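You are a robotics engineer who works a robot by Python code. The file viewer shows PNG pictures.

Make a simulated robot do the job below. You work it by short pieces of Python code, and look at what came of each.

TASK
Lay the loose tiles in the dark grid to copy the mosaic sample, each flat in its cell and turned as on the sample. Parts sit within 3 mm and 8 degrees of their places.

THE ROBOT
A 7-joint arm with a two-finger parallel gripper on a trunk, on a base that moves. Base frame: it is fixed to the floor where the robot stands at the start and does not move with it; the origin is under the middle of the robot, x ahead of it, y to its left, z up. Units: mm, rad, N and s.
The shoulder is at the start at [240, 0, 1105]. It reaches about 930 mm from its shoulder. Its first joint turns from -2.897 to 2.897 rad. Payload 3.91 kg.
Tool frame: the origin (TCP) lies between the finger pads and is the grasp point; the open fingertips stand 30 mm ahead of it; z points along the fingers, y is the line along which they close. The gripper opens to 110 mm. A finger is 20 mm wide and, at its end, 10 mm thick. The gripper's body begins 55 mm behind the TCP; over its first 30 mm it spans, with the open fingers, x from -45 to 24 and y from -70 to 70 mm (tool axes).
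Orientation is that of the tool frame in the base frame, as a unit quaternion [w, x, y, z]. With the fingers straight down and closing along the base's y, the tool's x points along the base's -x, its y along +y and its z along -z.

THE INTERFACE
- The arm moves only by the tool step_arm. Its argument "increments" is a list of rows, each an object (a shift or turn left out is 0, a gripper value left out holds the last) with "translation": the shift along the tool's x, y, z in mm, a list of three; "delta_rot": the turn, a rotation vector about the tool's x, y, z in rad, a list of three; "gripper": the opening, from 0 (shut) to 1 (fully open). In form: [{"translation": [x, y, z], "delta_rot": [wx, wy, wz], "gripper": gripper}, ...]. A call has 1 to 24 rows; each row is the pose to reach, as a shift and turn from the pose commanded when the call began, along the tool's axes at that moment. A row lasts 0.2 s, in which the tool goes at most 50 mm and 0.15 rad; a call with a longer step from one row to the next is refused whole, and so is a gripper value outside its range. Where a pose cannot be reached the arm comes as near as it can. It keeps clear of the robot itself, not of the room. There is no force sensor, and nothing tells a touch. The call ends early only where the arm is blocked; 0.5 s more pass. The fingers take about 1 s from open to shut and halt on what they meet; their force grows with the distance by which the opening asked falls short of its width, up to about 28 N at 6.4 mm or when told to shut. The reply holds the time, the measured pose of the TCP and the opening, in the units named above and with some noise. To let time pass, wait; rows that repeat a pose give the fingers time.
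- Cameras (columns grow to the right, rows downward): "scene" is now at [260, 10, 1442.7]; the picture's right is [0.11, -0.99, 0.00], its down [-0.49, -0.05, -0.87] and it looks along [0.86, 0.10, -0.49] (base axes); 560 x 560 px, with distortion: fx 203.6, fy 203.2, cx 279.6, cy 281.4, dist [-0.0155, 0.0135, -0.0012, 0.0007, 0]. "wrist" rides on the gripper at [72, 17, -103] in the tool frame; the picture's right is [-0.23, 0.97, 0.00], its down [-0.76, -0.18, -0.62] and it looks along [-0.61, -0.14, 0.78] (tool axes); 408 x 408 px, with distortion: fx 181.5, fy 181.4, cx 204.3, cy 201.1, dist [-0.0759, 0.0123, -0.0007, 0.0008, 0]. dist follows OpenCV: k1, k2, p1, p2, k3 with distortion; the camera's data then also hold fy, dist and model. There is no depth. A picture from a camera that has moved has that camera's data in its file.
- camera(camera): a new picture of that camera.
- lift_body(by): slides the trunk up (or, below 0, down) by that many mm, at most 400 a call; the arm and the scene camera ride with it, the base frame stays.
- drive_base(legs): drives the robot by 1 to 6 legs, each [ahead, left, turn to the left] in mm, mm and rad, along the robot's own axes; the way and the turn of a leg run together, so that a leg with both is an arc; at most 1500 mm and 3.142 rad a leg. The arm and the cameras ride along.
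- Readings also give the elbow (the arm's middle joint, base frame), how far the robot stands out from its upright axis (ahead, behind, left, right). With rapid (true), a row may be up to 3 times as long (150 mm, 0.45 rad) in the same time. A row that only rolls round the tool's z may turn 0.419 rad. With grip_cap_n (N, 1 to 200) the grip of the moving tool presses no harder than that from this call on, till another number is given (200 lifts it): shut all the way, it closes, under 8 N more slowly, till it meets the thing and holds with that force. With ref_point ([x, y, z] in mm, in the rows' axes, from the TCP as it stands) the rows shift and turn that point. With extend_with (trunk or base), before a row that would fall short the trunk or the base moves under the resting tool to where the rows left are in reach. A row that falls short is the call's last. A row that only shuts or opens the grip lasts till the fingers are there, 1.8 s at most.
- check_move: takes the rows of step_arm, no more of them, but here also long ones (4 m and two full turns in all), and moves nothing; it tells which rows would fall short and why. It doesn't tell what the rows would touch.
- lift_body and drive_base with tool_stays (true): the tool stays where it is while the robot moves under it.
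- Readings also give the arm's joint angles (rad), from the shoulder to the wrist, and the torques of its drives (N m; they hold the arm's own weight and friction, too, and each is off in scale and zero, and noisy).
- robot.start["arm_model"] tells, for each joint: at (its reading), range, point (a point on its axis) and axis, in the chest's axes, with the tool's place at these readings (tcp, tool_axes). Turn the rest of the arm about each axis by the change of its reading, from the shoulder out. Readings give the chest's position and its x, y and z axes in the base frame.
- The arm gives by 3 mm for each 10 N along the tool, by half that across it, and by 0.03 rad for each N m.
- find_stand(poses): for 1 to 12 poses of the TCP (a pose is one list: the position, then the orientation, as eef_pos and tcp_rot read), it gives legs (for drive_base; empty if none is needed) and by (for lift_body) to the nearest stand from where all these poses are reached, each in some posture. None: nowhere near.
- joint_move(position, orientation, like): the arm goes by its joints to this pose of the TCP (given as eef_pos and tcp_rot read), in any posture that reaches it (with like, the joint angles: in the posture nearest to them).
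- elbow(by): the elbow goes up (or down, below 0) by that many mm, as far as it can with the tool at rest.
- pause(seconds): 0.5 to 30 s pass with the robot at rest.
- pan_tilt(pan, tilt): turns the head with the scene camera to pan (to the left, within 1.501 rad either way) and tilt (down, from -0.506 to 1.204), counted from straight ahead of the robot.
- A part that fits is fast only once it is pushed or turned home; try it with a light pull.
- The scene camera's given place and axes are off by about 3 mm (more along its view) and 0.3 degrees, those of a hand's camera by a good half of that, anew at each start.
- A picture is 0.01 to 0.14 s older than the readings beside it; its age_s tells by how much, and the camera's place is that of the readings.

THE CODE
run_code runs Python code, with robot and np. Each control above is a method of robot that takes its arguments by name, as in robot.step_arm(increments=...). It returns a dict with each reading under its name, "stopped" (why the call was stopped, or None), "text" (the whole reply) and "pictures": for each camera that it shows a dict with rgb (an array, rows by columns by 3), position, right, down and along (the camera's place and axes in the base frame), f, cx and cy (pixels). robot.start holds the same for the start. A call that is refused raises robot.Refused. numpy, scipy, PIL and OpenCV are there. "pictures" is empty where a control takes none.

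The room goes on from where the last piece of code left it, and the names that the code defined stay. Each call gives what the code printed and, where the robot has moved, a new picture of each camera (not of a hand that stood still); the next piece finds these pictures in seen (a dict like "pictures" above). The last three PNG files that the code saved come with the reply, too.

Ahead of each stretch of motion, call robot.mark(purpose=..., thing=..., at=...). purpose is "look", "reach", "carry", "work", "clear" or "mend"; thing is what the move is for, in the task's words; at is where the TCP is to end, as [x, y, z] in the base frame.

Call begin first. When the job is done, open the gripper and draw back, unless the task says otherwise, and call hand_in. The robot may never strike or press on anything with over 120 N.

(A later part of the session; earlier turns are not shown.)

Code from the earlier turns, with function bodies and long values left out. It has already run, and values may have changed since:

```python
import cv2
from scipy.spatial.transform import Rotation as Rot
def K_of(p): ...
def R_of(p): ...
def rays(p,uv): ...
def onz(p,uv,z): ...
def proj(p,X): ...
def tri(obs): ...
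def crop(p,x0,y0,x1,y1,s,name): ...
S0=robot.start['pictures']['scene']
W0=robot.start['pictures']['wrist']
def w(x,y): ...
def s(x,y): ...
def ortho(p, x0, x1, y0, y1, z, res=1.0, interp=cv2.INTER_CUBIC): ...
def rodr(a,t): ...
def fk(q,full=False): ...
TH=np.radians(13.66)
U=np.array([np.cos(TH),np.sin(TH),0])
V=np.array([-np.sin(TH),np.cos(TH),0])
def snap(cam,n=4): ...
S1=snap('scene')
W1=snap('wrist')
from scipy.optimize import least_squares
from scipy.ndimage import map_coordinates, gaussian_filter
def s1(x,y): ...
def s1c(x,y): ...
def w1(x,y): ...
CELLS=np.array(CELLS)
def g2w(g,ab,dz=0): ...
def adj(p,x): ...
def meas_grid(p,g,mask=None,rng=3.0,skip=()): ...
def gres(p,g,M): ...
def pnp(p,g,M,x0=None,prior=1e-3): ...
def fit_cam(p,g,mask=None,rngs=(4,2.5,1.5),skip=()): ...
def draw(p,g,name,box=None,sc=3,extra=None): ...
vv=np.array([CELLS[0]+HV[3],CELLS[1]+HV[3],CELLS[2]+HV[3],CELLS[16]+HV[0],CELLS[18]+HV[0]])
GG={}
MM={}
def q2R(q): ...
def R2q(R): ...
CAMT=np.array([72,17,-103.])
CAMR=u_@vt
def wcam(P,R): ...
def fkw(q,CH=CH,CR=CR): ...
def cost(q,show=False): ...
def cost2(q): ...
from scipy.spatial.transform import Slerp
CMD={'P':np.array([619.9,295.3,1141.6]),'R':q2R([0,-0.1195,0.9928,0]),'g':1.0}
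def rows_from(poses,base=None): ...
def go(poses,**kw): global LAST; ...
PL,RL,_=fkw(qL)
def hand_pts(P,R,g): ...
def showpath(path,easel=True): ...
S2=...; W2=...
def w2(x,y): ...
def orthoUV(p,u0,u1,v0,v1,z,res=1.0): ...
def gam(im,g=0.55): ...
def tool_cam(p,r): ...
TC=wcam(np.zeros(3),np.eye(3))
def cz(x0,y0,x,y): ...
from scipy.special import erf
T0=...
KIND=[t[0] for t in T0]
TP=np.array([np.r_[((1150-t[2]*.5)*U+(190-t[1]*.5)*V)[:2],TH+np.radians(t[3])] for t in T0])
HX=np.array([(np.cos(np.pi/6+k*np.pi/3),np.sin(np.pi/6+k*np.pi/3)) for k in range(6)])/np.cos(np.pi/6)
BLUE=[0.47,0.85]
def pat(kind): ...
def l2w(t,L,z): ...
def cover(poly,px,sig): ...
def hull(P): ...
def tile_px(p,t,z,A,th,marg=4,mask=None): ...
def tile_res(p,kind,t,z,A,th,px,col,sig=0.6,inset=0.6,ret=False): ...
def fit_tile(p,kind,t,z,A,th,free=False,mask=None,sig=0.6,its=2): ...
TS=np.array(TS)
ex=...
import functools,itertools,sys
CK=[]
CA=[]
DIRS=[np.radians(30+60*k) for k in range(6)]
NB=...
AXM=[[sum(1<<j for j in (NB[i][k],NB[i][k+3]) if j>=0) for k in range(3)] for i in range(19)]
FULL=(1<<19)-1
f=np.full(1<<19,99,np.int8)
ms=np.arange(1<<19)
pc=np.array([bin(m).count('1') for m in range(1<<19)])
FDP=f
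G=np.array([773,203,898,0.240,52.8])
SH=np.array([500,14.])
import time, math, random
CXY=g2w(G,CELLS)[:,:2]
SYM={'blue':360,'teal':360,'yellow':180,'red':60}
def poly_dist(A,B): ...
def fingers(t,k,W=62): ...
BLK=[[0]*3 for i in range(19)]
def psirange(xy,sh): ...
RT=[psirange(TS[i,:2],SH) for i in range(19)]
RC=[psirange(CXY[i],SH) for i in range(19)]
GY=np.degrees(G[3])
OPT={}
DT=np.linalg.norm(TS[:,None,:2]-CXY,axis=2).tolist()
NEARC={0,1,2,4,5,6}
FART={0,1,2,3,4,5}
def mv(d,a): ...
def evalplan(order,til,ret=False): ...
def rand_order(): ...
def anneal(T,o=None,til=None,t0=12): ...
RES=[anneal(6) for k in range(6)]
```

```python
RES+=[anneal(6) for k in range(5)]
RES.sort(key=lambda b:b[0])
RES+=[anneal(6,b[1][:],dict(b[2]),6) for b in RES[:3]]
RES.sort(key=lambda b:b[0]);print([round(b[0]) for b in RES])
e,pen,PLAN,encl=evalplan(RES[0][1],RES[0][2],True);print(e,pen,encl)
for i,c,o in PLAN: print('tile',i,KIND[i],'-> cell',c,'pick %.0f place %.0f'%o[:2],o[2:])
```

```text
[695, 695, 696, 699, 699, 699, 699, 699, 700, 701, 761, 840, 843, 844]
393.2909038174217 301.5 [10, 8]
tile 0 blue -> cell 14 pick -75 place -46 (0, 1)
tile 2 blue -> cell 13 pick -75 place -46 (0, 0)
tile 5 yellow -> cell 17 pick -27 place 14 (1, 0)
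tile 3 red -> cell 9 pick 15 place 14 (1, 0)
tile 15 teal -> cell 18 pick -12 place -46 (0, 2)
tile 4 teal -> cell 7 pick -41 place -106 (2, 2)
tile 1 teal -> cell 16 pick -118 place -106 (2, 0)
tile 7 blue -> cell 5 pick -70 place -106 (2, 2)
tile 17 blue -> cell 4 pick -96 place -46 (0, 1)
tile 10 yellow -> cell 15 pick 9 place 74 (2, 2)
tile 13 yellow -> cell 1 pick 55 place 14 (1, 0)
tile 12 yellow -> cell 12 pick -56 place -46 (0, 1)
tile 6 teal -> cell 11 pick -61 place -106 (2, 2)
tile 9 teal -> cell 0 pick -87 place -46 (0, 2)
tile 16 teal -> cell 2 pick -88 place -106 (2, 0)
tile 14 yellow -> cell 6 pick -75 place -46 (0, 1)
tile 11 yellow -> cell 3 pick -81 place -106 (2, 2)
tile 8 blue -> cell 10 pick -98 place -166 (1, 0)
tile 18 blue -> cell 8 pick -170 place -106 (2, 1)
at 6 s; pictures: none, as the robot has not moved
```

```python
def Rdown(psi):
    c,s_=np.cos(psi),np.sin(psi);return np.array([[c,s_,0],[s_,-c,0],[0,0,-1.]])
P1=np.array([835,305,1120.]);R1=Rdown(np.radians(-75))
N=12;ts=np.linspace(0,1,N+1)[1:];ss=0.6*ts+0.4*(ts*ts*(3-2*ts))
sl=Slerp([0,1],Rot.from_matrix([CMD['R'],R1]))
path=[(CMD['P']+(P1-CMD['P'])*s_+np.array([-15,0,70])*np.sin(np.pi*s_),sl(s_).as_matrix(),None) for s_ in ss]
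showpath(path)
c=robot.check_move(increments=rows_from(path))['text'];print(c)
if 'every row' in c:
    robot.mark(purpose='reach',thing='blue-point tile',at=[1024,370,925])
    r=go(path);print(r['text'])
    W3=snap('wrist',4);S3=snap('scene',2)
    print(tool_cam(W3,r))
    draw(W3,G,'a.png',(0,0,408,260),3,[l2w(TS[i],HX*25,906) for i in range(19)])
```

```text
[ 691.  608. 1218.] 21 0.041 None 85.0
[ 699.  585. 1226.] 26 0.051 None 70.0
[ 708.  558. 1234.] 29 0.059 None 58.0
[ 719.  529. 1240.] 32 0.065 None 53.0
[ 731.  498. 1241.] 33 0.069 None 48.0
[ 745.  466. 1235.] 35 0.071 None 56.0
[ 761.  434. 1223.] 38 0.071 None 65.0
[ 777.  403. 1205.] 40 0.069 None 66.0
[ 794.  373. 1183.] 40 0.065 None 81.0
[ 810.  347. 1159.] 39 0.059 None 100.0
[ 824.  324. 1138.] 35 0.051 None 106.0
[ 835.  305. 1120.] 28 0.041 None 118.0
every row is in reach
t 8.8 pos [835.4, 304.0, 1119.3] err [ 0.4 -1.  -0.7] [-0.07 -0.09  0.11] gap 68.5 q [-1.478, 1.93, 1.258, 1.838, 1.134, 1.754, 1.089] stopped None
time_s: 8.8
eef_pos: [835.4, 304.0, 1119.3]
tcp_rot: [0.0, 0.794, -0.608, 0.001]
finger_gap: 68.5
joint angles: [-1.478, 1.93, 1.258, 1.838, 1.134, 1.754, 1.089]
joint torques: [0.12, 14.5, -8.07, -3.74, -0.07, 0.11, 0.01]
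elbow: [484.7, 346.6, 1242.4]
joints allow a turn about the tool's z of: [1.92, -0.349]
trunk travel left (down, up): [-620.0, 62.0]
robot x, y, heading: [267.2, -44.6, 0.241]
stands out: [690.0, 340.0, 403.0, 340.0]
chest position: [403.1, -9.4, 1106.2]
chest axes: [[0.9714, 0.2376, 0.0001], [-0.2376, 0.9714, -0.0001], [-0.0002, 0.0001, 1.0]]
head pan, tilt: [0.11, 0.517]
(array([  71.95035331,   17.50275212, -102.90724137]), array([[-2.28555794e-01, -7.60609590e-01, -6.07647349e-01],
       [ 9.73530610e-01, -1.78162313e-01, -1.43165435e-01],
       [ 6.33145547e-04, -6.24284584e-01,  7.81196747e-01]]))
at 9 s; pictures: scene, wrist, a.png
```

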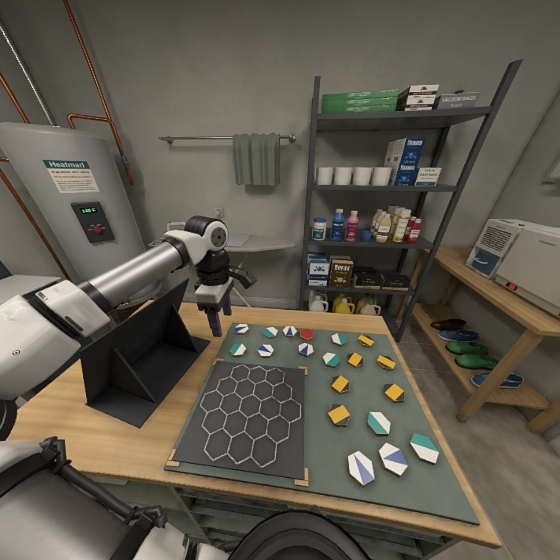

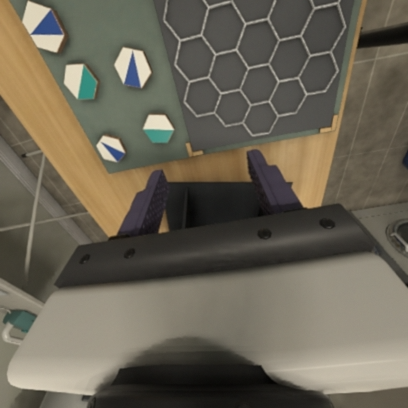

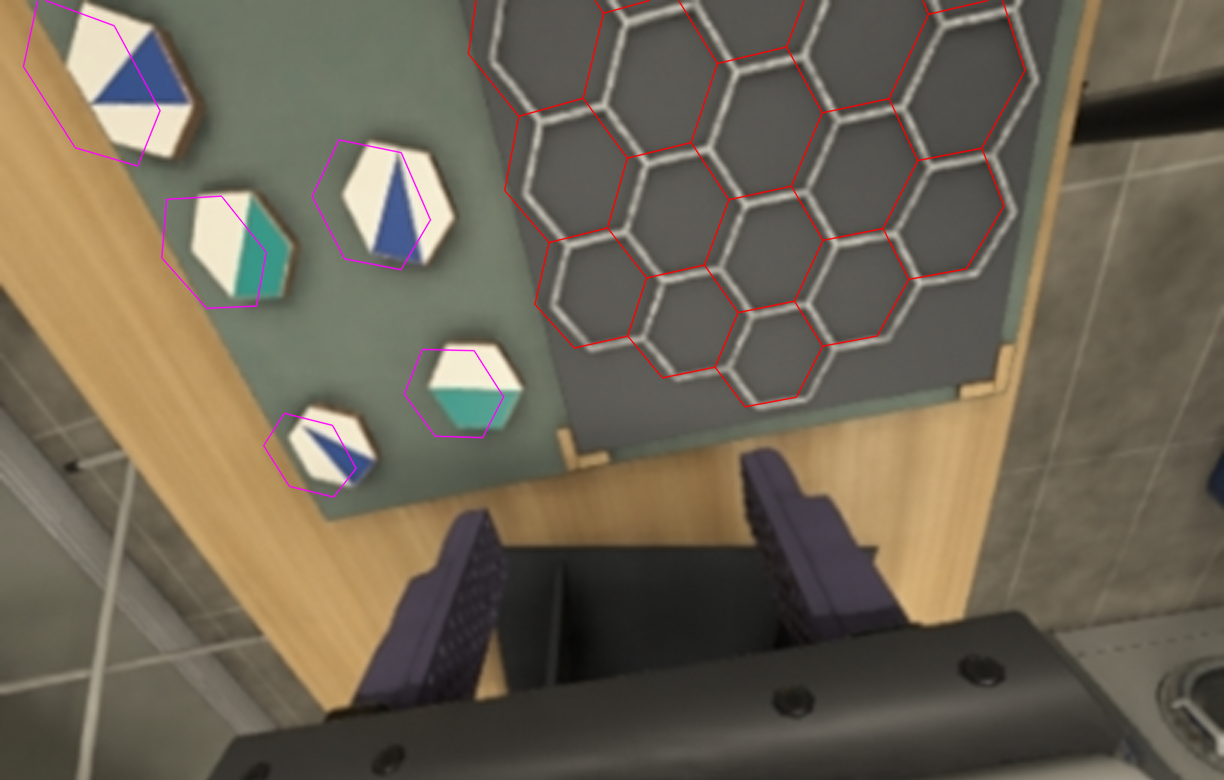

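```python
g3=np.array([765,205,898,0.24,52.3])
x,M=fit_cam(W3,g3,None,(5,3,2,1.5));MM['W3']=M;print(x[:3].round(1),np.degrees(x[3:]).round(2),len(M),gres(adj(W3,x),g3,M).std())
mask0=np.zeros((408,408),np.uint8);mask0[W0['rgb'].mean(2)<50]=1;mask0=cv2.dilate(mask0,np.ones((7,7)))
g0=np.array([765,205,893,0.24,52.5])
P=onz(W0,[w(484,320),w(394,356),w(307,391)],893);print(P,g2w(g0,vv[:3]))
g0[:2]+=(P-g2w(g0,vv[:3])).mean(0)[:2]
M=meas_grid(W0,g0,mask0,2);MM['W0']=M;print(len(M),gres(W0,g0,M).round(1))
x,M=fit_cam(S2,GG['S1'],None,(2.5,2,1.5));MM['S2']=M
VIEWS={'W0':W0,'W1':W1,'W3':W3,'S0':S0,'S1':S1,'S2':S2}
def ba(names,show=True,pw=(2,.005),ps=(4,.007),pv=(.4,.0012)):
    def un(z): return z[:5],z[5:11],z[11:17],z[17:23],z[23:].reshape(-1,6)
    def cams(z):
        g,xw,xs,xb,xv=un(z);out={}
        for n,v in zip(names,xv):
            p=adj(adj(VIEWS[n],xw if n[0]=='W' else xs),v)
            if n in('W0','S0'):
                Rb=Rot.from_rotvec(xb[3:]).as_matrix();p['position']=Rb@p['position']+xb[:3]
                for k in('right','down','along'): p[k]=Rb@p[k]
            out[n]=p
        return out
    def f(z):
        g,xw,xs,xb,xv=un(z);C=cams(z)
        return np.concatenate([gres(C[n],g,MM[n])/.15 for n in names]+[xw[:3]/pw[0],xw[3:]/pw[1],xs[:3]/ps[0],xs[3:]/ps[1],xb/[3,3,.3,.001,.001,.005],(xv[:,:3]/pv[0]).ravel(),(xv[:,3:]/pv[1]).ravel()])
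    z0=np.r_[765,205,895,.24,52.5,np.zeros(18+6*len(names))]
    o=least_squares(f,z0,x_scale='jac',loss='soft_l1',f_scale=3)
    sd=np.sqrt(np.diag(np.linalg.inv(o.jac.T@o.jac)));g,xw,xs,xb,xv=un(o.x)
    if show:
        np.set_printoptions(suppress=True,linewidth=160)
        print('grid',g.round(3),'+-',sd[:5].round(3))
        for nm,a,b in(('wrist',xw,sd[5:11]),('scene',xs,sd[11:17]),('base0',xb,sd[17:23])): print(nm,a[:3].round(1),np.degrees(a[3:]).round(2),'+-',b[:3].round(1),np.degrees(b[3:]).round(2))
        C=cams(o.x)
        for n,v in zip(names,xv): print(' ',n,v[:3].round(1),np.degrees(v[3:]).round(2),gres(C[n],g,MM[n]).std().round(2))
    return g,xw,xs
G,XW,XS=ba(list(VIEWS))
ba(['W0','W1','W3']);
for a in (0.3,0.6,1.0): print(robot.check_move(increments=[{'delta_rot':[0,0,-a]}])['text'])
```

```text
[-0.7  0.3 -2.2] [-0.23  0.08 -0.1 ] 94 0.08194204573399788
[[637.24237015 225.44807229 893.        ]
 [650.35476478 175.70782768 893.        ]
 [664.10998563 124.18633403 893.        ]] [[634.75214145 227.17533186 893.        ]
 [647.23152934 176.18008818 893.        ]
 [659.71091722 125.1848445  893.        ]]
20 [-0.4 -0.4 -0.6 -0.5 -0.2 -0.1  0.3  0.2  0.4  0.6  0.3 -0.2 -0.3  0.2
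  0.2  0.5  0.1  0.3  0.3  0.1]
grid [765.201 206.415 899.362   0.241  51.867] +- [0.903 1.287 2.981 0.004 0.324]
wrist [-0.9 -0.3 -0.7] [-0.39  0.24 -0.05] +- [1.  1.6 1.5] [0.08 0.14 0.17]
scene [-6.8  2.6 -1.4] [-0.27  0.07 -0.21] +- [2.2 1.8 2.5] [0.07 0.18 0.12]
base0 [-0.4  0.1 -0.1] [ 0.02  0.01 -0.04] +- [1.4 1.4 0.3] [0.05 0.04 0.09]
  W0 [ 0.1 -0.   0.2] [0.02 0.04 0.01] 0.14
  W1 [-0.2  0.1 -0.3] [-0.08  0.03 -0.  ] 0.08
  W3 [-0.  -0.1  0. ] [ 0.03 -0.05 -0.01] 0.08
  S0 [ 0.1  0.  -0.2] [ 0. -0.  0.] 0.11
  S1 [-0.1  0.  -0.1] [-0.    0.    0.01] 0.07
  S2 [-0.  -0.   0.3] [-0.01 -0.   -0.02] 0.07
grid [764.641 207.154 900.301   0.238  51.662] +- [1.079 1.708 3.453 0.004 0.433]
wrist [-0.2 -0.1 -0.1] [-0.38  0.14  0.07] +- [1.3 1.7 1.8] [0.08 0.17 0.21]
scene [-0.  0. -0.] [-0. -0.  0.] +- [4. 4. 4.] [0.4 0.4 0.4]
base0 [ 0.4  1.5 -0.1] [-0.01  0.05 -0.1 ] +- [1.8 2.  0.3] [0.06 0.05 0.16]
  W0 [ 0.  -0.1  0.1] [0.04 0.01 0.02] 0.13
  W1 [-0.   0.1 -0.2] [-0.09  0.05  0.  ] 0.08
  W3 [-0. -0.  0.] [ 0.03 -0.05 -0.01] 0.08
every row is in reach
every row is in reach
every row is in reach
at 9 s; pictures: scene, wrist
```

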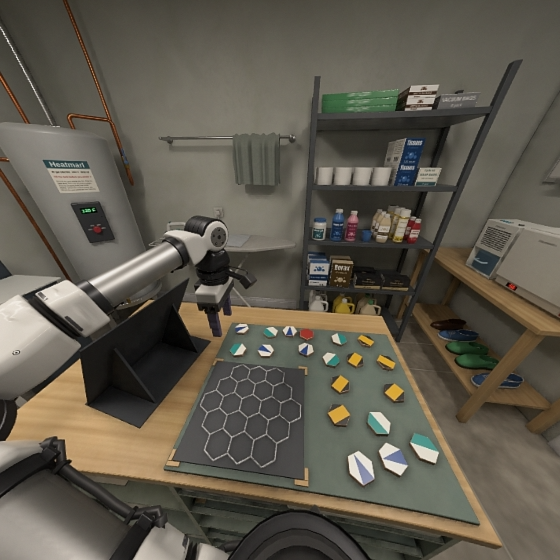

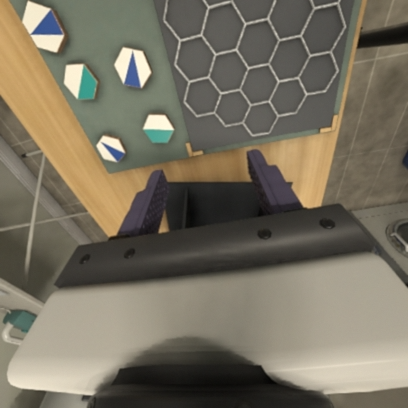

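```python
def cal(p,n=None): return adj(p,XW if p['rgb'].shape[0]==408 else XS)
ZT=906.
TL=TS[:,:3].copy()
for i in range(19):
    uv=proj(S2,[TS[i,0],TS[i,1],900]);TL[i,:2]=onz(cal(S2),uv,ZT)[0,:2]
TOBS={}
for n,ids in (('S2',range(19)),('S0',range(19)),('W3',[0,1,2,6,7]),('W1',[14,15,17,18])):
    p=cal(VIEWS[n])
    for i in ids:
        x,e=fit_tile(p,KIND[i],TL[i],ZT,24.3,9,n=='W3',sig=0.6 if n[0]=='S' else .75)
        TOBS[n,i]=proj(p,l2w(x,HX*x[3],ZT))
        if n=='S2': TL[i]=x[:3]
        else: print(n,i,(x[:2]-TL[i,:2]).round(1),np.degrees(x[2]-TL[i,2]).round(1),x[3:].round(1),e.round(1),tri([(cal(S2),TOBS['S2',i].mean(0)),(p,TOBS[n,i].mean(0))])[0].round(1))
crop(W3,10,0,190,175,6,'a.png')
```

```text
S0 0 [-1.1  0.3] -1.8 [24.3  9. ] 13.0 [1009.4  368.5  903.3]
S0 1 [-1.1  1.2] -1.2 [24.3  9. ] 12.7 [1029.6  258.9  903. ]
S0 2 [-3.   0.3] -0.9 [24.3  9. ] 15.2 [1064.4  194.8  899.6]
S0 3 [-2.7  1.1] 3.0 [24.3  9. ] 12.1 [1068.3  130.8  900.4]
S0 4 [-1.6  0.9] -0.4 [24.3  9. ] 10.5 [1080.9   15.5  903.3]
S0 5 [-1.4  0.6] 1.3 [24.3  9. ] 12.6 [1106.8  -74.9  903.9]
S0 6 [-2.3  0.4] 0.9 [24.3  9. ] 9.9 [916.2 331.1 900.8]
S0 7 [-1.5  1. ] -0.7 [24.3  9. ] 13.4 [944.  240.6 902.5]
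S0 8 [-2.   0.7] 0.4 [24.3  9. ] 13.7 [997.1 116.6 901.9]
S0 9 [-2.2  0.9] 0.5 [24.3  9. ] 10.0 [983.3  29.9 902. ]
S0 10 [-1.8  1.4] 0.7 [24.3  9. ] 12.1 [1007.8  -42.3  903.6]
S0 11 [-1.5  0.7] 2.6 [24.3  9. ] 10.3 [1031.3 -135.1  904. ]
S0 12 [-1.9  1.3] 0.2 [24.3  9. ] 11.3 [905.7  -5.9 902.9]
S0 13 [-1.9  1.3] 0.6 [24.3  9. ] 11.6 [ 930.6 -147.5  903.7]
S0 14 [-1.5  1. ] 0.7 [24.3  9. ] 11.5 [819.8 -11.5 903.7]
S0 15 [-1.4  0.9] -0.4 [24.3  9. ] 10.9 [ 832.6 -103.6  904.3]
S0 16 [-1.1  1.2] -0.3 [24.3  9. ] 9.9 [ 813.6 -192.9  905.6]
S0 17 [-1.2  1.1] -0.1 [24.3  9. ] 13.0 [ 768.7 -126.9  905.2]
S0 18 [-0.9  1.2] 1.5 [24.3  9. ] 14.2 [729.3 -63.8 905.6]
W3 0 [0.9 0.3] 0.3 [24.3  8.8] 12.3 [1009.3  367.9  903.4]
W3 1 [0.7 1.3] -0.8 [23.7 11.4] 7.1 [1029.   257.9  903.5]
W3 2 [-0.4  1.3] 0.4 [24.2  0.2] 19.8 [1058.3  192.7  905.6]
W3 6 [1.2 0.8] 0.0 [24.3 12.8] 6.8 [914.5 329.3 903. ]
W3 7 [1.1 1.5] 0.1 [24.4 -7.1] 13.1 [943.5 239.8 903. ]
W1 14 [-2.1  4. ] -0.1 [24.3  9. ] 6.9 [821.4 -12.4 900.5]
W1 15 [-2.2  5.1] -0.2 [24.3  9. ] 7.3 [ 835.1 -105.3  899.9]
W1 17 [-1.6  5.8] 0.4 [24.3  9. ] 8.8 [ 771.6 -129.5  899.2]
W1 18 [-1.1  4.7] -0.2 [24.3  9. ] 9.9 [731.8 -65.6 899.9]
at 9 s; pictures: a.png
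```

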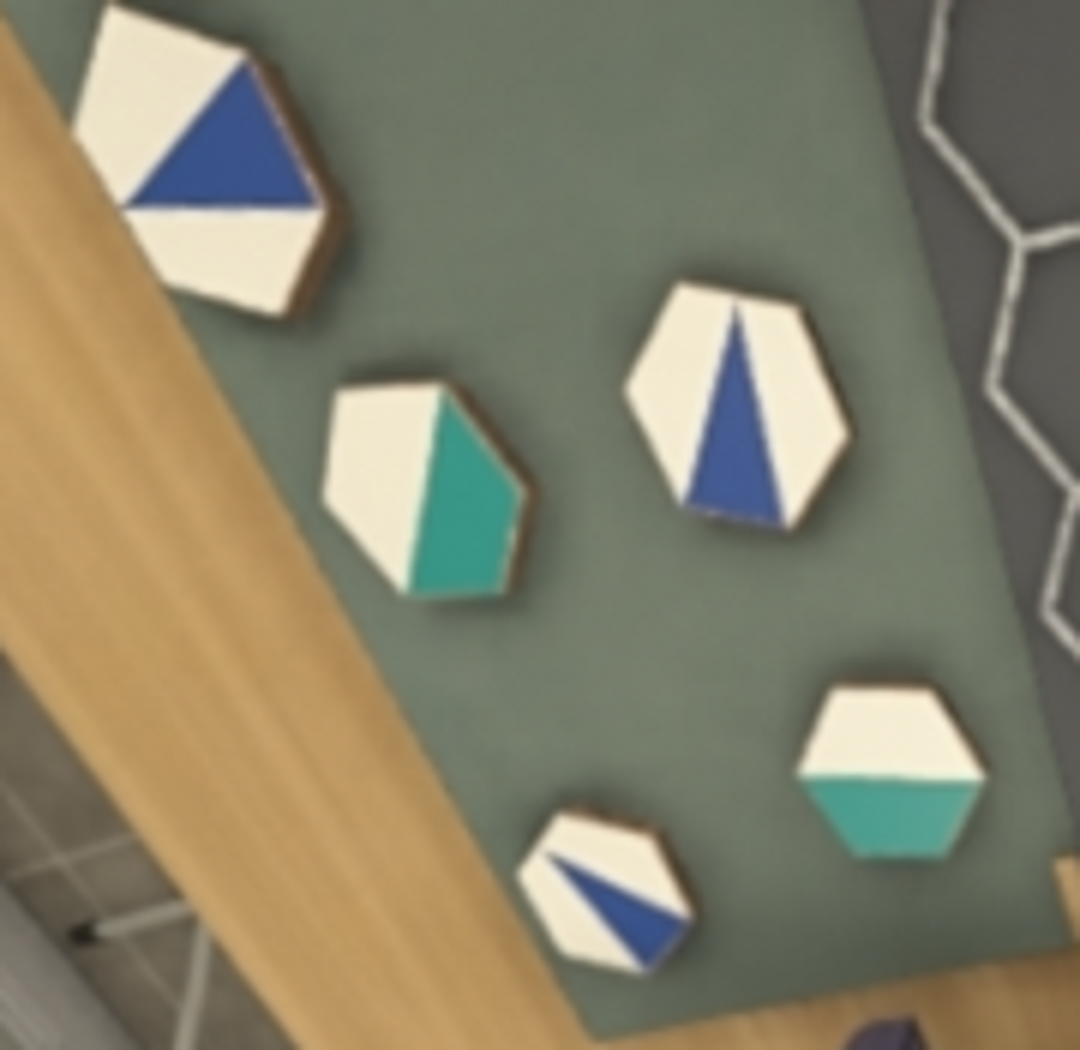

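```python
BLUE[:]=[0.577,0.98]
ZT=903.
p=cal(W3)
x,e=fit_tile(p,'blue',np.r_[onz(p,TOBS['W3',0].mean(0),ZT)[0,:2],TL[0,2]],ZT,24.4,9,False,sig=.75);print(x,e)
P2=np.array([x[0],x[1],963.]);ps2=x[2]+np.radians(90-120);R2=Rdown(ps2);print(np.degrees(ps2))
N=7;ts=np.linspace(0,1,N+1)[1:];ss=0.5*ts+0.5*(ts*ts*(3-2*ts))
sl=Slerp([0,1],Rot.from_matrix([CMD['R'],R2]))
path=[(CMD['P']+(P2-CMD['P'])*s_+np.array([10,0,12])*np.sin(np.pi*s_),sl(s_).as_matrix(),0.6) for s_ in ss]
showpath(path)
c=robot.check_move(increments=rows_from(path))['text'];print(c)
if 'every row' in c:
    robot.mark(purpose='reach',thing='blue-point tile',at=[float(x[0]),float(x[1]),927])
    r=go(path);print(r['text'])
    W4=snap('wrist',4)
    print(tool_cam(W4,r)[0])
    draw(cal(W4),G,'a.png',(100,60,320,240),5,[l2w(x,HX*24.4,ZT)])
```

```text
[1009.57736266  368.76287764   -0.79453563   24.4           9.        ] 8.801674466757515
-75.52353810505505
[ 855.  311. 1108.] 24 0.001 0.6 109.0
[ 884.  320. 1090.] 35 0.001 0.6 98.0
[ 916.  331. 1067.] 41 0.002 0.6 94.0
[ 947.  343. 1039.] 43 0.002 0.6 96.0
[ 974.  353. 1009.] 42 0.002 0.6 99.0
[995. 362. 982.] 35 0.001 0.6 111.0
[1010.  369.  963.] 25 0.001 0.6 121.0
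every row is in reach
t 10.8 pos [1008.7, 368.3, 962.8] err [-0.9 -0.5 -0.2] [-0.27  0.21  0.06] gap 65.3 q [-1.0, 1.719, 1.606, 1.257, 1.415, 1.588, 1.302] stopped None
time_s: 10.8
eef_pos: [1008.7, 368.3, 962.8]
tcp_rot: [0.003, 0.791, -0.612, 0.0]
finger_gap: 65.3
joint angles: [-1.0, 1.719, 1.606, 1.257, 1.415, 1.588, 1.302]
joint torques: [-1.09, 20.33, -8.83, -1.28, -0.05, -0.07, -0.03]
elbow: [650.3, 336.5, 1156.6]
joints allow a turn about the tool's z of: [1.571, -4.363]
trunk travel left (down, up): [-620.0, 62.0]
robot x, y, heading: [267.2, -44.6, 0.241]
stands out: [875.0, 340.0, 349.0, 340.0]
chest position: [403.1, -9.5, 1106.2]
chest axes: [[0.9714, 0.2376, 0.0002], [-0.2376, 0.9714, 0.0], [-0.0002, -0.0001, 1.0]]
head pan, tilt: [0.11, 0.517]
[  71.16089555   15.53834703 -101.56685836]
at 11 s; pictures: scene, wrist, a.png
```

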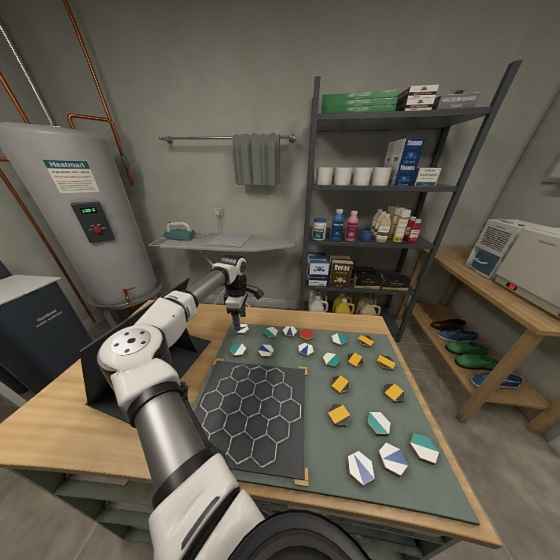

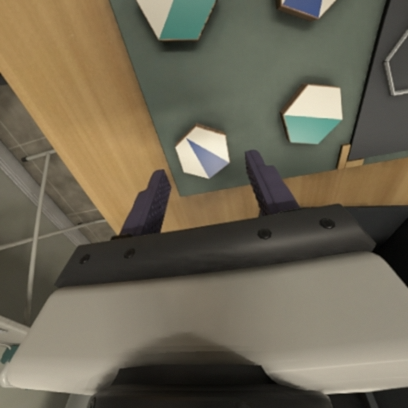

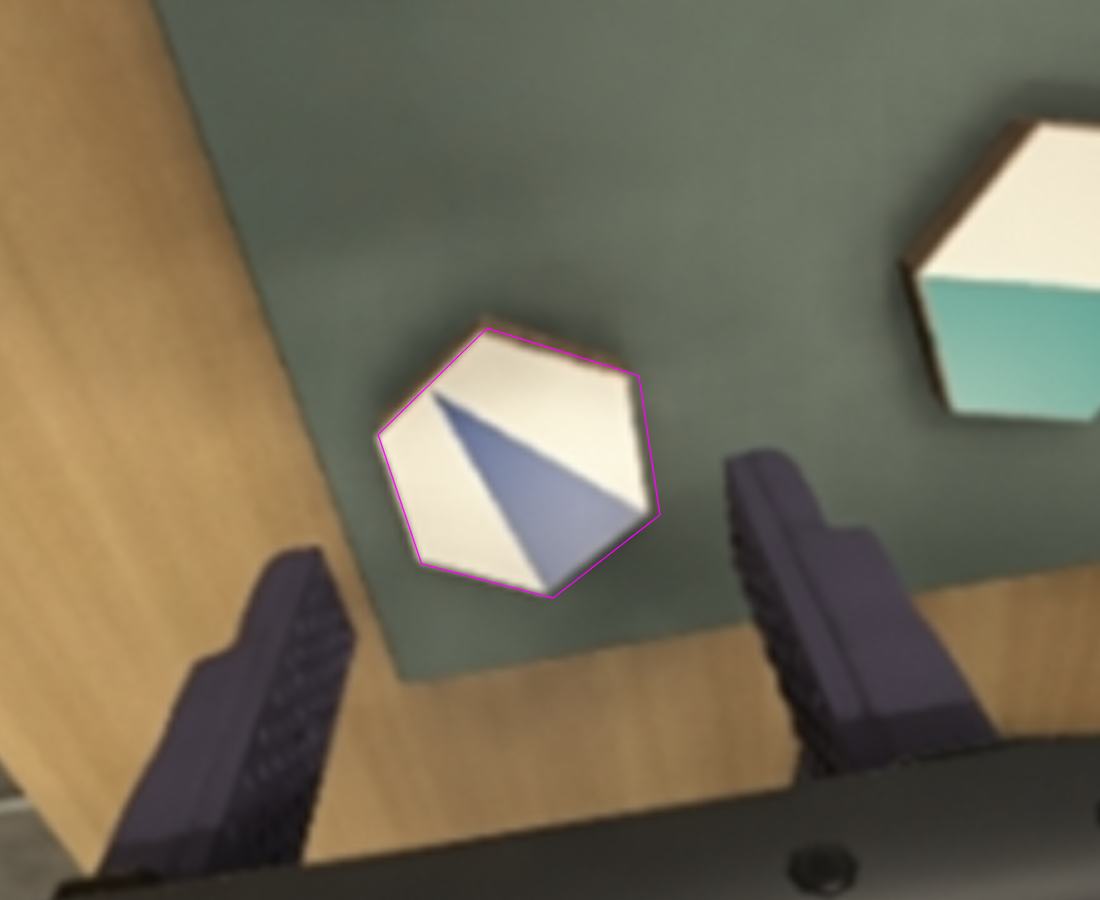

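```python
def tile_edges(kind):
    E=[]
    if kind=='yellow':
        P=pat(kind);E=[(P[k],P[(k+1)%4],1 if k%2==0 else 0) for k in range(4)]
    else:
        E=[(HX[k],HX[(k+1)%6],1) for k in range(6)]
        if kind=='blue': P=pat(kind);E+=[(P[1],P[1]+(P[0]-P[1])*.75,0),(P[2],P[2]+(P[0]-P[2])*.75,0)]
        if kind=='teal': E+=[(HX[1],HX[4],0)]
    return E
BODY=np.zeros((408,408),np.uint8);cv2.fillPoly(BODY,[np.array([[0,290],[72,242],[200,222],[350,197],[408,240],[408,408],[0,408]])],1)
def finger_mask(gap,dil=2):
    m=BODY.copy();tc=cal(TC)
    for sg in(-1,1):
        for z0,z1,t in((30,8,10.5),(9,-45,18)):
            L=[[x,sg*(gap/2+d),z] for x in(-10,10) for d in(0,t) for z in(z0,z1)]
            cv2.fillConvexPoly(m,np.int32(np.round(hull(proj(tc,L)))),1)
    return cv2.dilate(m,np.ones((2*dil+1,2*dil+1))) if dil else m
def meas_tile(p,kind,toW,mask=None,rng=2.5):
    # toW maps tile coordinates (apothem 1) to 3D
    img=p['rgb'].astype(float);H,W_=img.shape[:2];out=[]
    os_=np.arange(-rng-2.5,rng+2.51,.1)
    for a,b,outer in tile_edges(kind):
        for t in (.22,.41,.59,.78):
            ts=t+np.linspace(-.08,.08,5);uv=proj(p,toW(a+(b-a)*ts[:,None]))
            if uv.min()<5 or uv[:,0].max()>W_-6 or uv[:,1].max()>H-6: continue
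            if mask is not None and mask[np.round(uv[:,1]).astype(int),np.round(uv[:,0]).astype(int)].any(): continue
            d=uv[-1]-uv[0];d/=np.linalg.norm(d);n=np.array([-d[1],d[0]])
            pp=uv[:,None,:]+os_[None,:,None]*n
            pr=np.array([map_coordinates(img[...,c],[pp[...,1],pp[...,0]],order=1,mode='nearest').mean(0) for c in range(3)])
            g=np.linalg.norm(gaussian_filter(pr,(0,4),order=(0,1)),axis=0)*10
            ok=np.abs(os_)<=rng;k=np.argmax(np.where(ok,g*np.exp(-.5*(os_/rng/1.2)**2),-1))
            while 0<k<len(g)-1 and max(g[k-1],g[k+1])>g[k]: k+=1 if g[k+1]>g[k-1] else -1
            if abs(os_[k])>rng or g[k]<18: continue
            win=np.abs(os_-os_[k])<=1.2;wt=np.clip(g[win]-.6*g[k],0,None);o=(wt*os_[win]).sum()/wt.sum()
            out.append(np.r_[a+(b-a)*t,uv[2]+o*n,n,g[k]])
    return np.array(out).reshape(-1,7)
def tres(p,t,A,z,M): return ((proj(p,l2w(t,M[:,:2]*A,z))-M[:,2:4])*M[:,4:6]).sum(1)
def efit(p,kind,t,z,A,mask=None,freeA=False,rngs=(3,2,1.3)):
    x=np.r_[t[:3],A];x0=x.copy()
    for k,rg in enumerate(rngs):
        M=meas_tile(p,kind,lambda L:l2w(x,L*x[3],z),mask,rg)
        if len(M)<6: return None,M
        o=least_squares(lambda y:np.r_[tres(p,y,y[3],z,M),(y[3]-A)*(.01 if freeA else 30),(y[:3]-x0[:3])*[.02,.02,.3]],x,loss='soft_l1',f_scale=.3,x_scale=[1,1,.04,1]);x=o.x
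    return x,M
VIEWS['W4']=W4;GAP={'W0':110,'W1':110,'W3':68.3,'W4':65.6}
TM={}
for i in range(19): TL[i,:2]=onz(cal(S2),TOBS['S2',i].mean(0),ZT)[0,:2]
for n,ids in (('S2',range(19)),('S0',range(19)),('W3',[0,1,2,6,7]),('W1',[14,15,17,18]),('W4',[0,1,6])):
    p=cal(VIEWS[n]);mk=finger_mask(GAP[n]) if n[0]=='W' else None
    for i in ids:
        t=TL[i].copy()
        if (n,i) in TOBS: t[:2]=onz(p,TOBS[n,i].mean(0),ZT)[0,:2]
        x,M=efit(p,KIND[i],t,ZT,23.8 if n!='W4' else 23,mk,True,(3,2,1.3) if n[0]=='W' else (1.2,1))
        if x is None: print(n,i,'none');continue
        TM[n,i]=M
        if n[0]=='W' or i in(0,14,18): print(n,i,x.round(2),len(M),tres(p,x,x[3],ZT,M).std().round(2))
```

```text
S2 0 [1009.4   369.27   -0.81   24.15] 29 0.17
S2 14 [821.14 -11.97  -0.79  23.85] 16 0.04
S2 18 [731.26 -64.82   0.71  23.83] 32 0.07
S0 0 [1010.37  367.22   -0.86   22.21] 31 0.38
S0 14 [821.43 -11.15  -0.77  23.97] 16 0.08
S0 18 [731.54 -63.87   0.73  24.  ] 32 0.18
W3 0 [1009.36  368.83   -0.79   24.12] 32 0.17
W3 1 [1029.07  258.49    2.64   24.07] 28 0.14
W3 2 [1058.56  193.56    0.26   23.84] 28 0.25
W3 6 [914.55 329.73   1.57  23.95] 28 0.11
W3 7 [943.58 240.74  -1.75  23.85] 32 0.18
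W1 14 [819.71 -10.47  -0.79  24.29] 16 0.07
W1 15 [ 832.93 -101.64    2.42   24.27] 28 0.29
W1 17 [ 769.82 -125.37    1.97   23.9 ] 30 0.2
W1 18 [730.47 -62.79   0.7   24.04] 31 0.22
W4 0 [1010.91  368.7    -0.79   23.54] 32 0.15
W4 1 none
W4 6 [916.7  329.98   1.57  23.66] 28 0.1
at 11 s; pictures: none, as the robot has not moved
```

```python
from scipy.sparse import lil_matrix
AT=24.
def BA(names,show=True,pv=(.3,.001)):
    global G,XW,XS,AT,ZT
    keys=[k for k in TM if k[0] in names];ids=sorted({k[1] for k in keys});nv=len(names)
    def un(z): return z[:5],z[5:11],z[11:17],z[17:23],z[23],z[24],z[25:27],z[27:27+6*nv].reshape(-1,6),dict(zip(ids,z[27+6*nv:].reshape(-1,3)))
    def cams(z):
        g,xw,xs,xb,A,zt,eb,xv,T=un(z);out={}
        for n,v in zip(names,xv):
            p=adj(adj(VIEWS[n],xw if n[0]=='W' else xs),v)
            if n in('W0','S0'):
                Rb=Rot.from_rotvec(xb[3:]).as_matrix();p['position']=Rb@p['position']+xb[:3]
                for k in('right','down','along'): p[k]=Rb@p[k]
            out[n]=p
        return out
    def parts(z):
        g,xw,xs,xb,A,zt,eb,xv,T=un(z);C=cams(z);R={}
        for n in names:
            if n in MM and len(MM[n]): R[n,'g']=gres(C[n],g,MM[n])/.15
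        for n,i in keys:
            D=np.linalg.norm(C[n]['position']-np.r_[T[i][:2],zt])/C[n]['f']
            R[n,i]=tres(C[n],T[i],A+eb[int(n[0]=='S')]*D,zt,TM[n,i])/(.3 if n[0]=='W' else .45)
        return R
    def f(z):
        g,xw,xs,xb,A,zt,eb,xv,T=un(z)
        return np.concatenate(list(parts(z).values())+[xw[:3]/2,xw[3:]/.005,xs[:3]/4,xs[3:]/.007,xb/[3,3,.3,.001,.001,.005],eb/.15,(xv[:,:3]/pv[0]).ravel(),(xv[:,3:]/pv[1]).ravel()])
    z0=np.r_[G,XW,XS,np.zeros(6),AT,ZT,0,0,np.zeros(6*nv),TL[ids].ravel()]
    o=least_squares(f,z0,x_scale='jac',loss='soft_l1',f_scale=2,max_nfev=15)
    sd=np.sqrt(np.diag(np.linalg.pinv(o.jac.T@o.jac)));g,xw,xs,xb,A,zt,eb,xv,T=un(o.x)
    print('grid',g.round(3),'+-',sd[:5].round(3));print('A',A.round(2),sd[23].round(2),'ztop',zt.round(2),sd[24].round(2),'edge bias',eb.round(2))
    for nm,a,b in(('wrist',xw,sd[5:11]),('scene',xs,sd[11:17]),('base0',xb,sd[17:23])): print(nm,a[:3].round(1),np.degrees(a[3:]).round(2),'+-',b[:3].round(1),np.degrees(b[3:]).round(2))
    R=parts(o.x)
    for n,v in zip(names,xv): print(' ',n,v[:3].round(1),np.degrees(v[3:]).round(2),np.concatenate([R[k] for k in R if k[0]==n]).std().round(2))
    G,XW,XS,AT,ZT=g,xw,xs,A,zt
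    for i in ids: TL[i]=T[i]
t1=time.time();BA(list(VIEWS));print(time.time()-t1)
def tool_from_cam(p):
    R=R_of(p)@CAMR.T;return p['position']-R@CAMT,R
P,R=tool_from_cam(W4);print(P,CMD['P'],np.degrees(Rot.from_matrix(R@CMD['R'].T).as_rotvec()))
P,R=tool_from_cam(W3);print(P,P1,np.degrees(Rot.from_matrix(R@R1.T).as_rotvec()))
P,R=tool_from_cam(W2);print(P,PL,np.degrees(Rot.from_matrix(R@RL.T).as_rotvec()))
print(TL[0])
```

```text
grid [765.384 205.464 897.623   0.242  52.073] +- [0.694 0.633 1.995 0.002 0.112]
A 23.76 0.11 ztop 900.4 1.97 edge bias [0.19 0.09]
wrist [-1.  -0.7 -0.9] [-0.35  0.2  -0.17] +- [0.7 1.3 1.5] [0.07 0.09 0.11]
scene [-4.8  2.4 -2.4] [-0.32 -0.03 -0.24] +- [1.3 1.8 1.5] [0.06 0.12 0.09]
base0 [-0.8 -0.7 -0. ] [ 0.03 -0.01 -0.03] +- [0.9 1.2 0.3] [0.05 0.04 0.07]
  W0 [ 0.1 -0.   0.1] [0.01 0.03 0.01] 1.02
  W1 [-0.1  0.1 -0.2] [-0.06 -0.    0.  ] 0.68
  W3 [-0.  -0.1  0.2] [ 0.04 -0.01 -0.01] 0.59
  S0 [ 0.1 -0.  -0.1] [ 0.  0. -0.] 0.57
  S1 [-0.1  0.  -0.2] [-0.   -0.    0.01] 0.49
  S2 [0.  0.  0.4] [-0.01 -0.   -0.01] 0.38
  W4 [-0.   0.  -0.1] [-0.01 -0.01 -0.01] 0.42
16.749356746673584
[1009.63248433  369.67263468  961.50503272] [1009.57736266  368.76287764  963.        ] [-0.1591881   0.30489529  0.14003929]
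[ 835.05873789  304.0387053  1119.29077173] [ 835.  305. 1120.] [-0.00384492 -0.11488047  0.02600347]
[ 684.39625961  626.84270615 1208.93557346] [ 685.50382502  626.38672422 1210.35350089] [ 0.02265051  0.31373732 -0.22947167]
[1011.24282587  369.16142235   -0.79240036]
at 11 s; pictures: none, as the robot has not moved
```

```python
p=cal(W4);pg=dict(p);pg['rgb']=gam(p['rgb'],.6)
ex=[l2w(TL[i],HX*AT,ZT-d) for i in (0,1,6,7) for d in (0,8)]
draw(pg,None,'a.png',(270,70,408,180),10,ex)
crop(pg,270,70,408,180,10,'b.png')
p=cal(W3);pg=dict(p);pg['rgb']=gam(p['rgb'],.6)
draw(pg,None,'c.png',(15,0,115,105),10,[l2w(TL[i],HX*AT,ZT-d) for i in (1,2) for d in (0,8)])
```

```text
at 11 s; pictures: a.png, b.png, c.png
```

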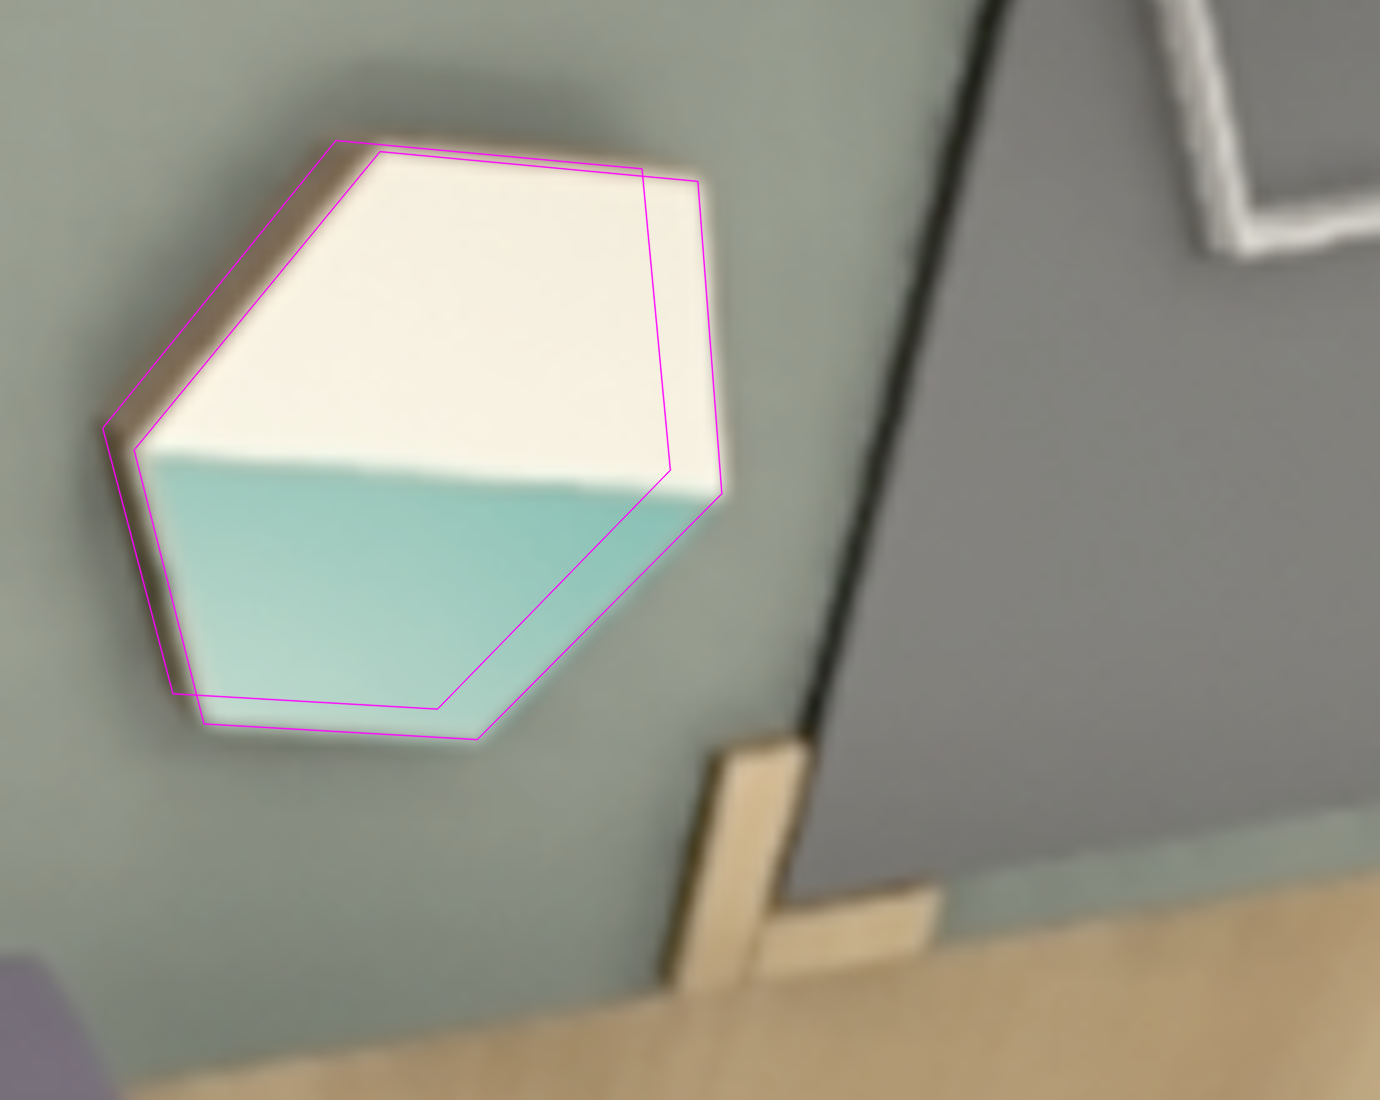

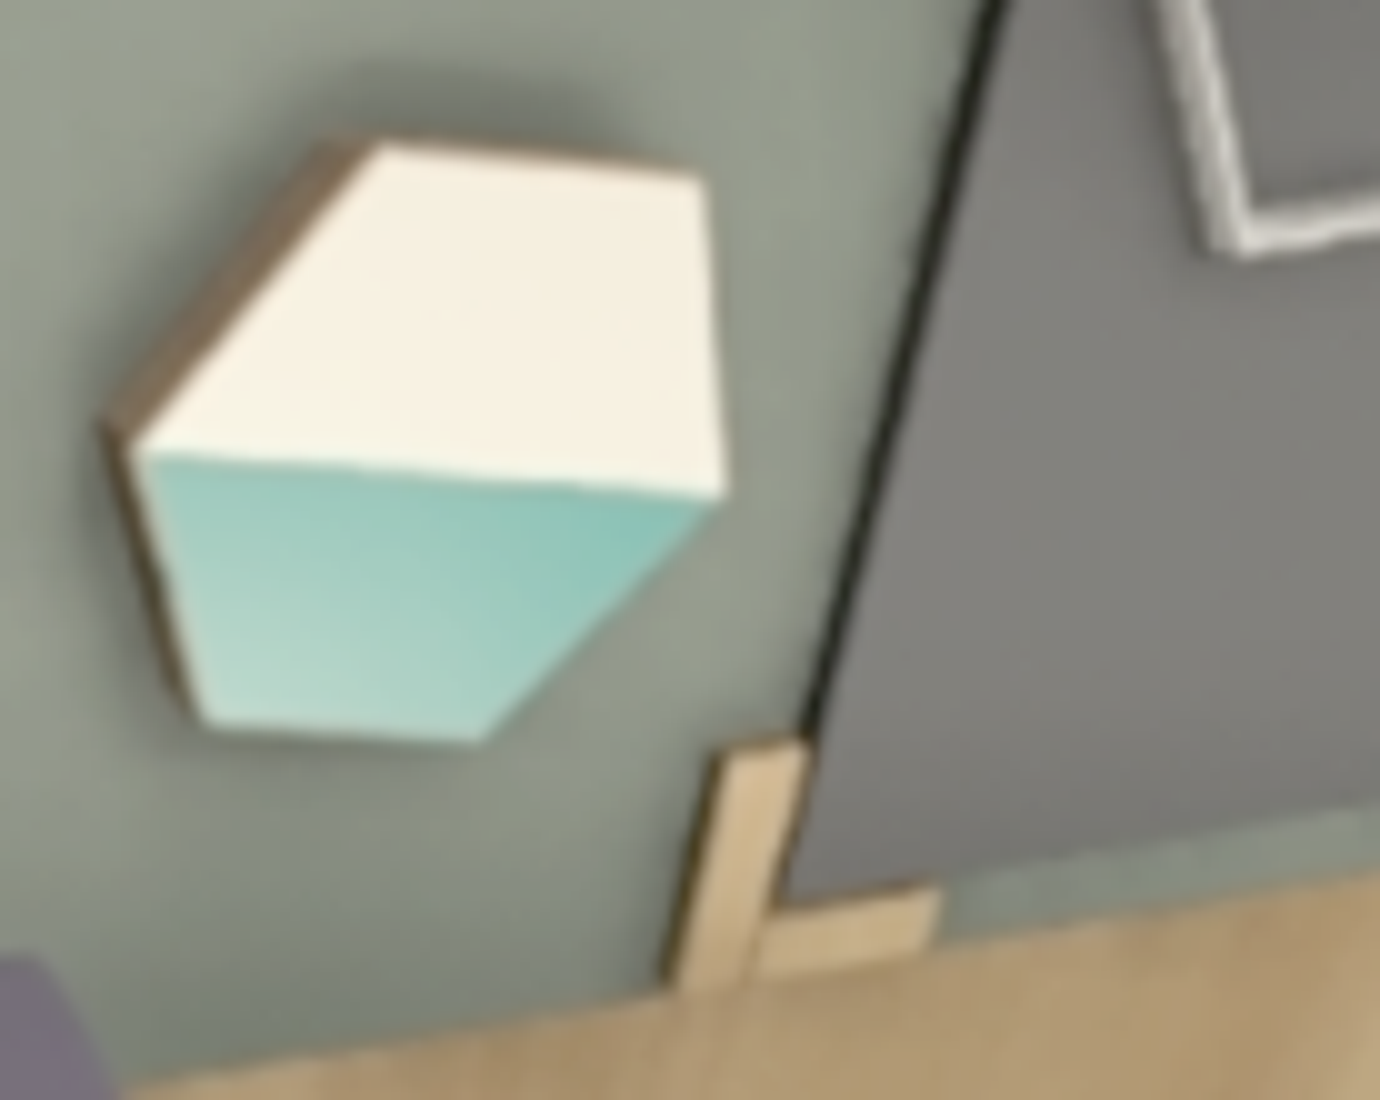

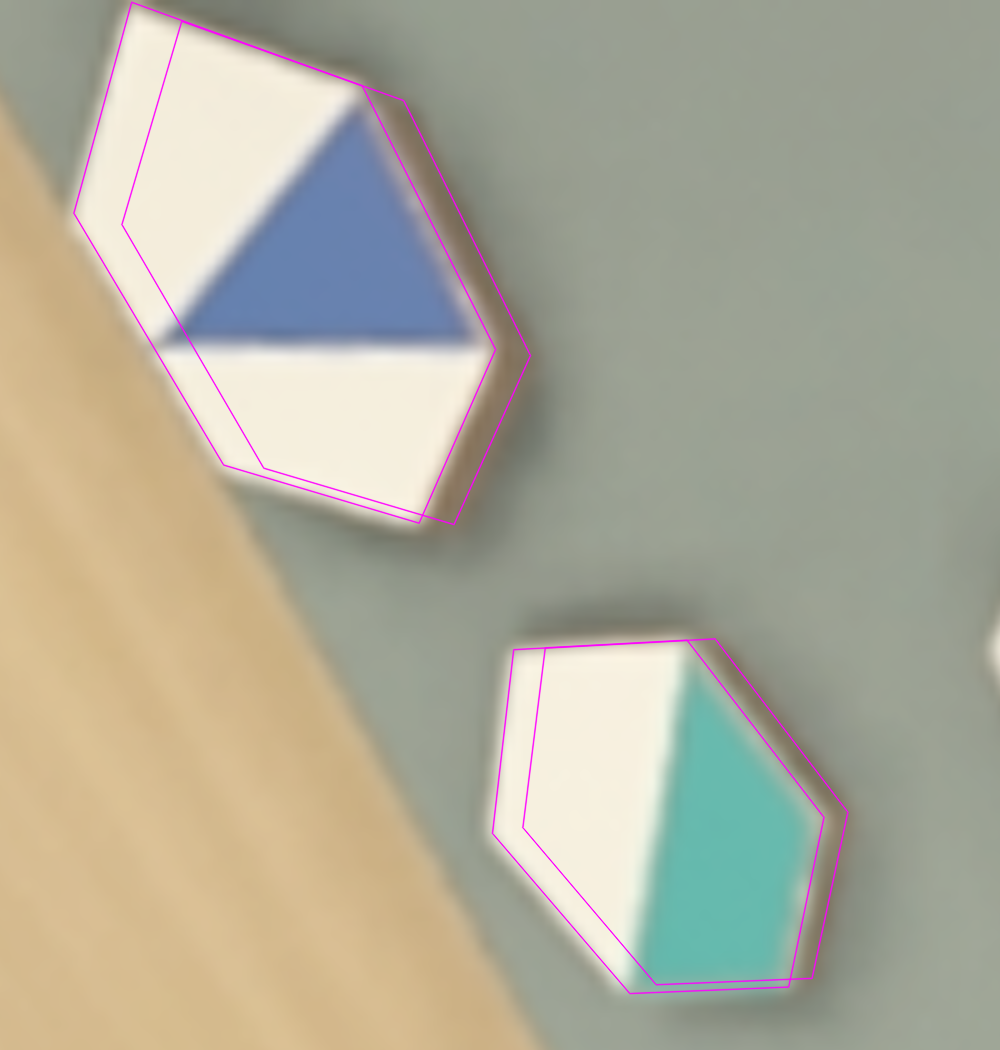

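```python
W4b=snap('wrist',8)
crop(gam(W4b['rgb'],.7),365,20,408,110,12,'a.png')
crop(gam(W3['rgb'],.7),270,0,360,110,10,'b.png')
crop(gam(W2['rgb'],.8),170,40,310,150,9,'c.png')
```

```text
at 11 s; pictures: a.png, b.png, c.png
```

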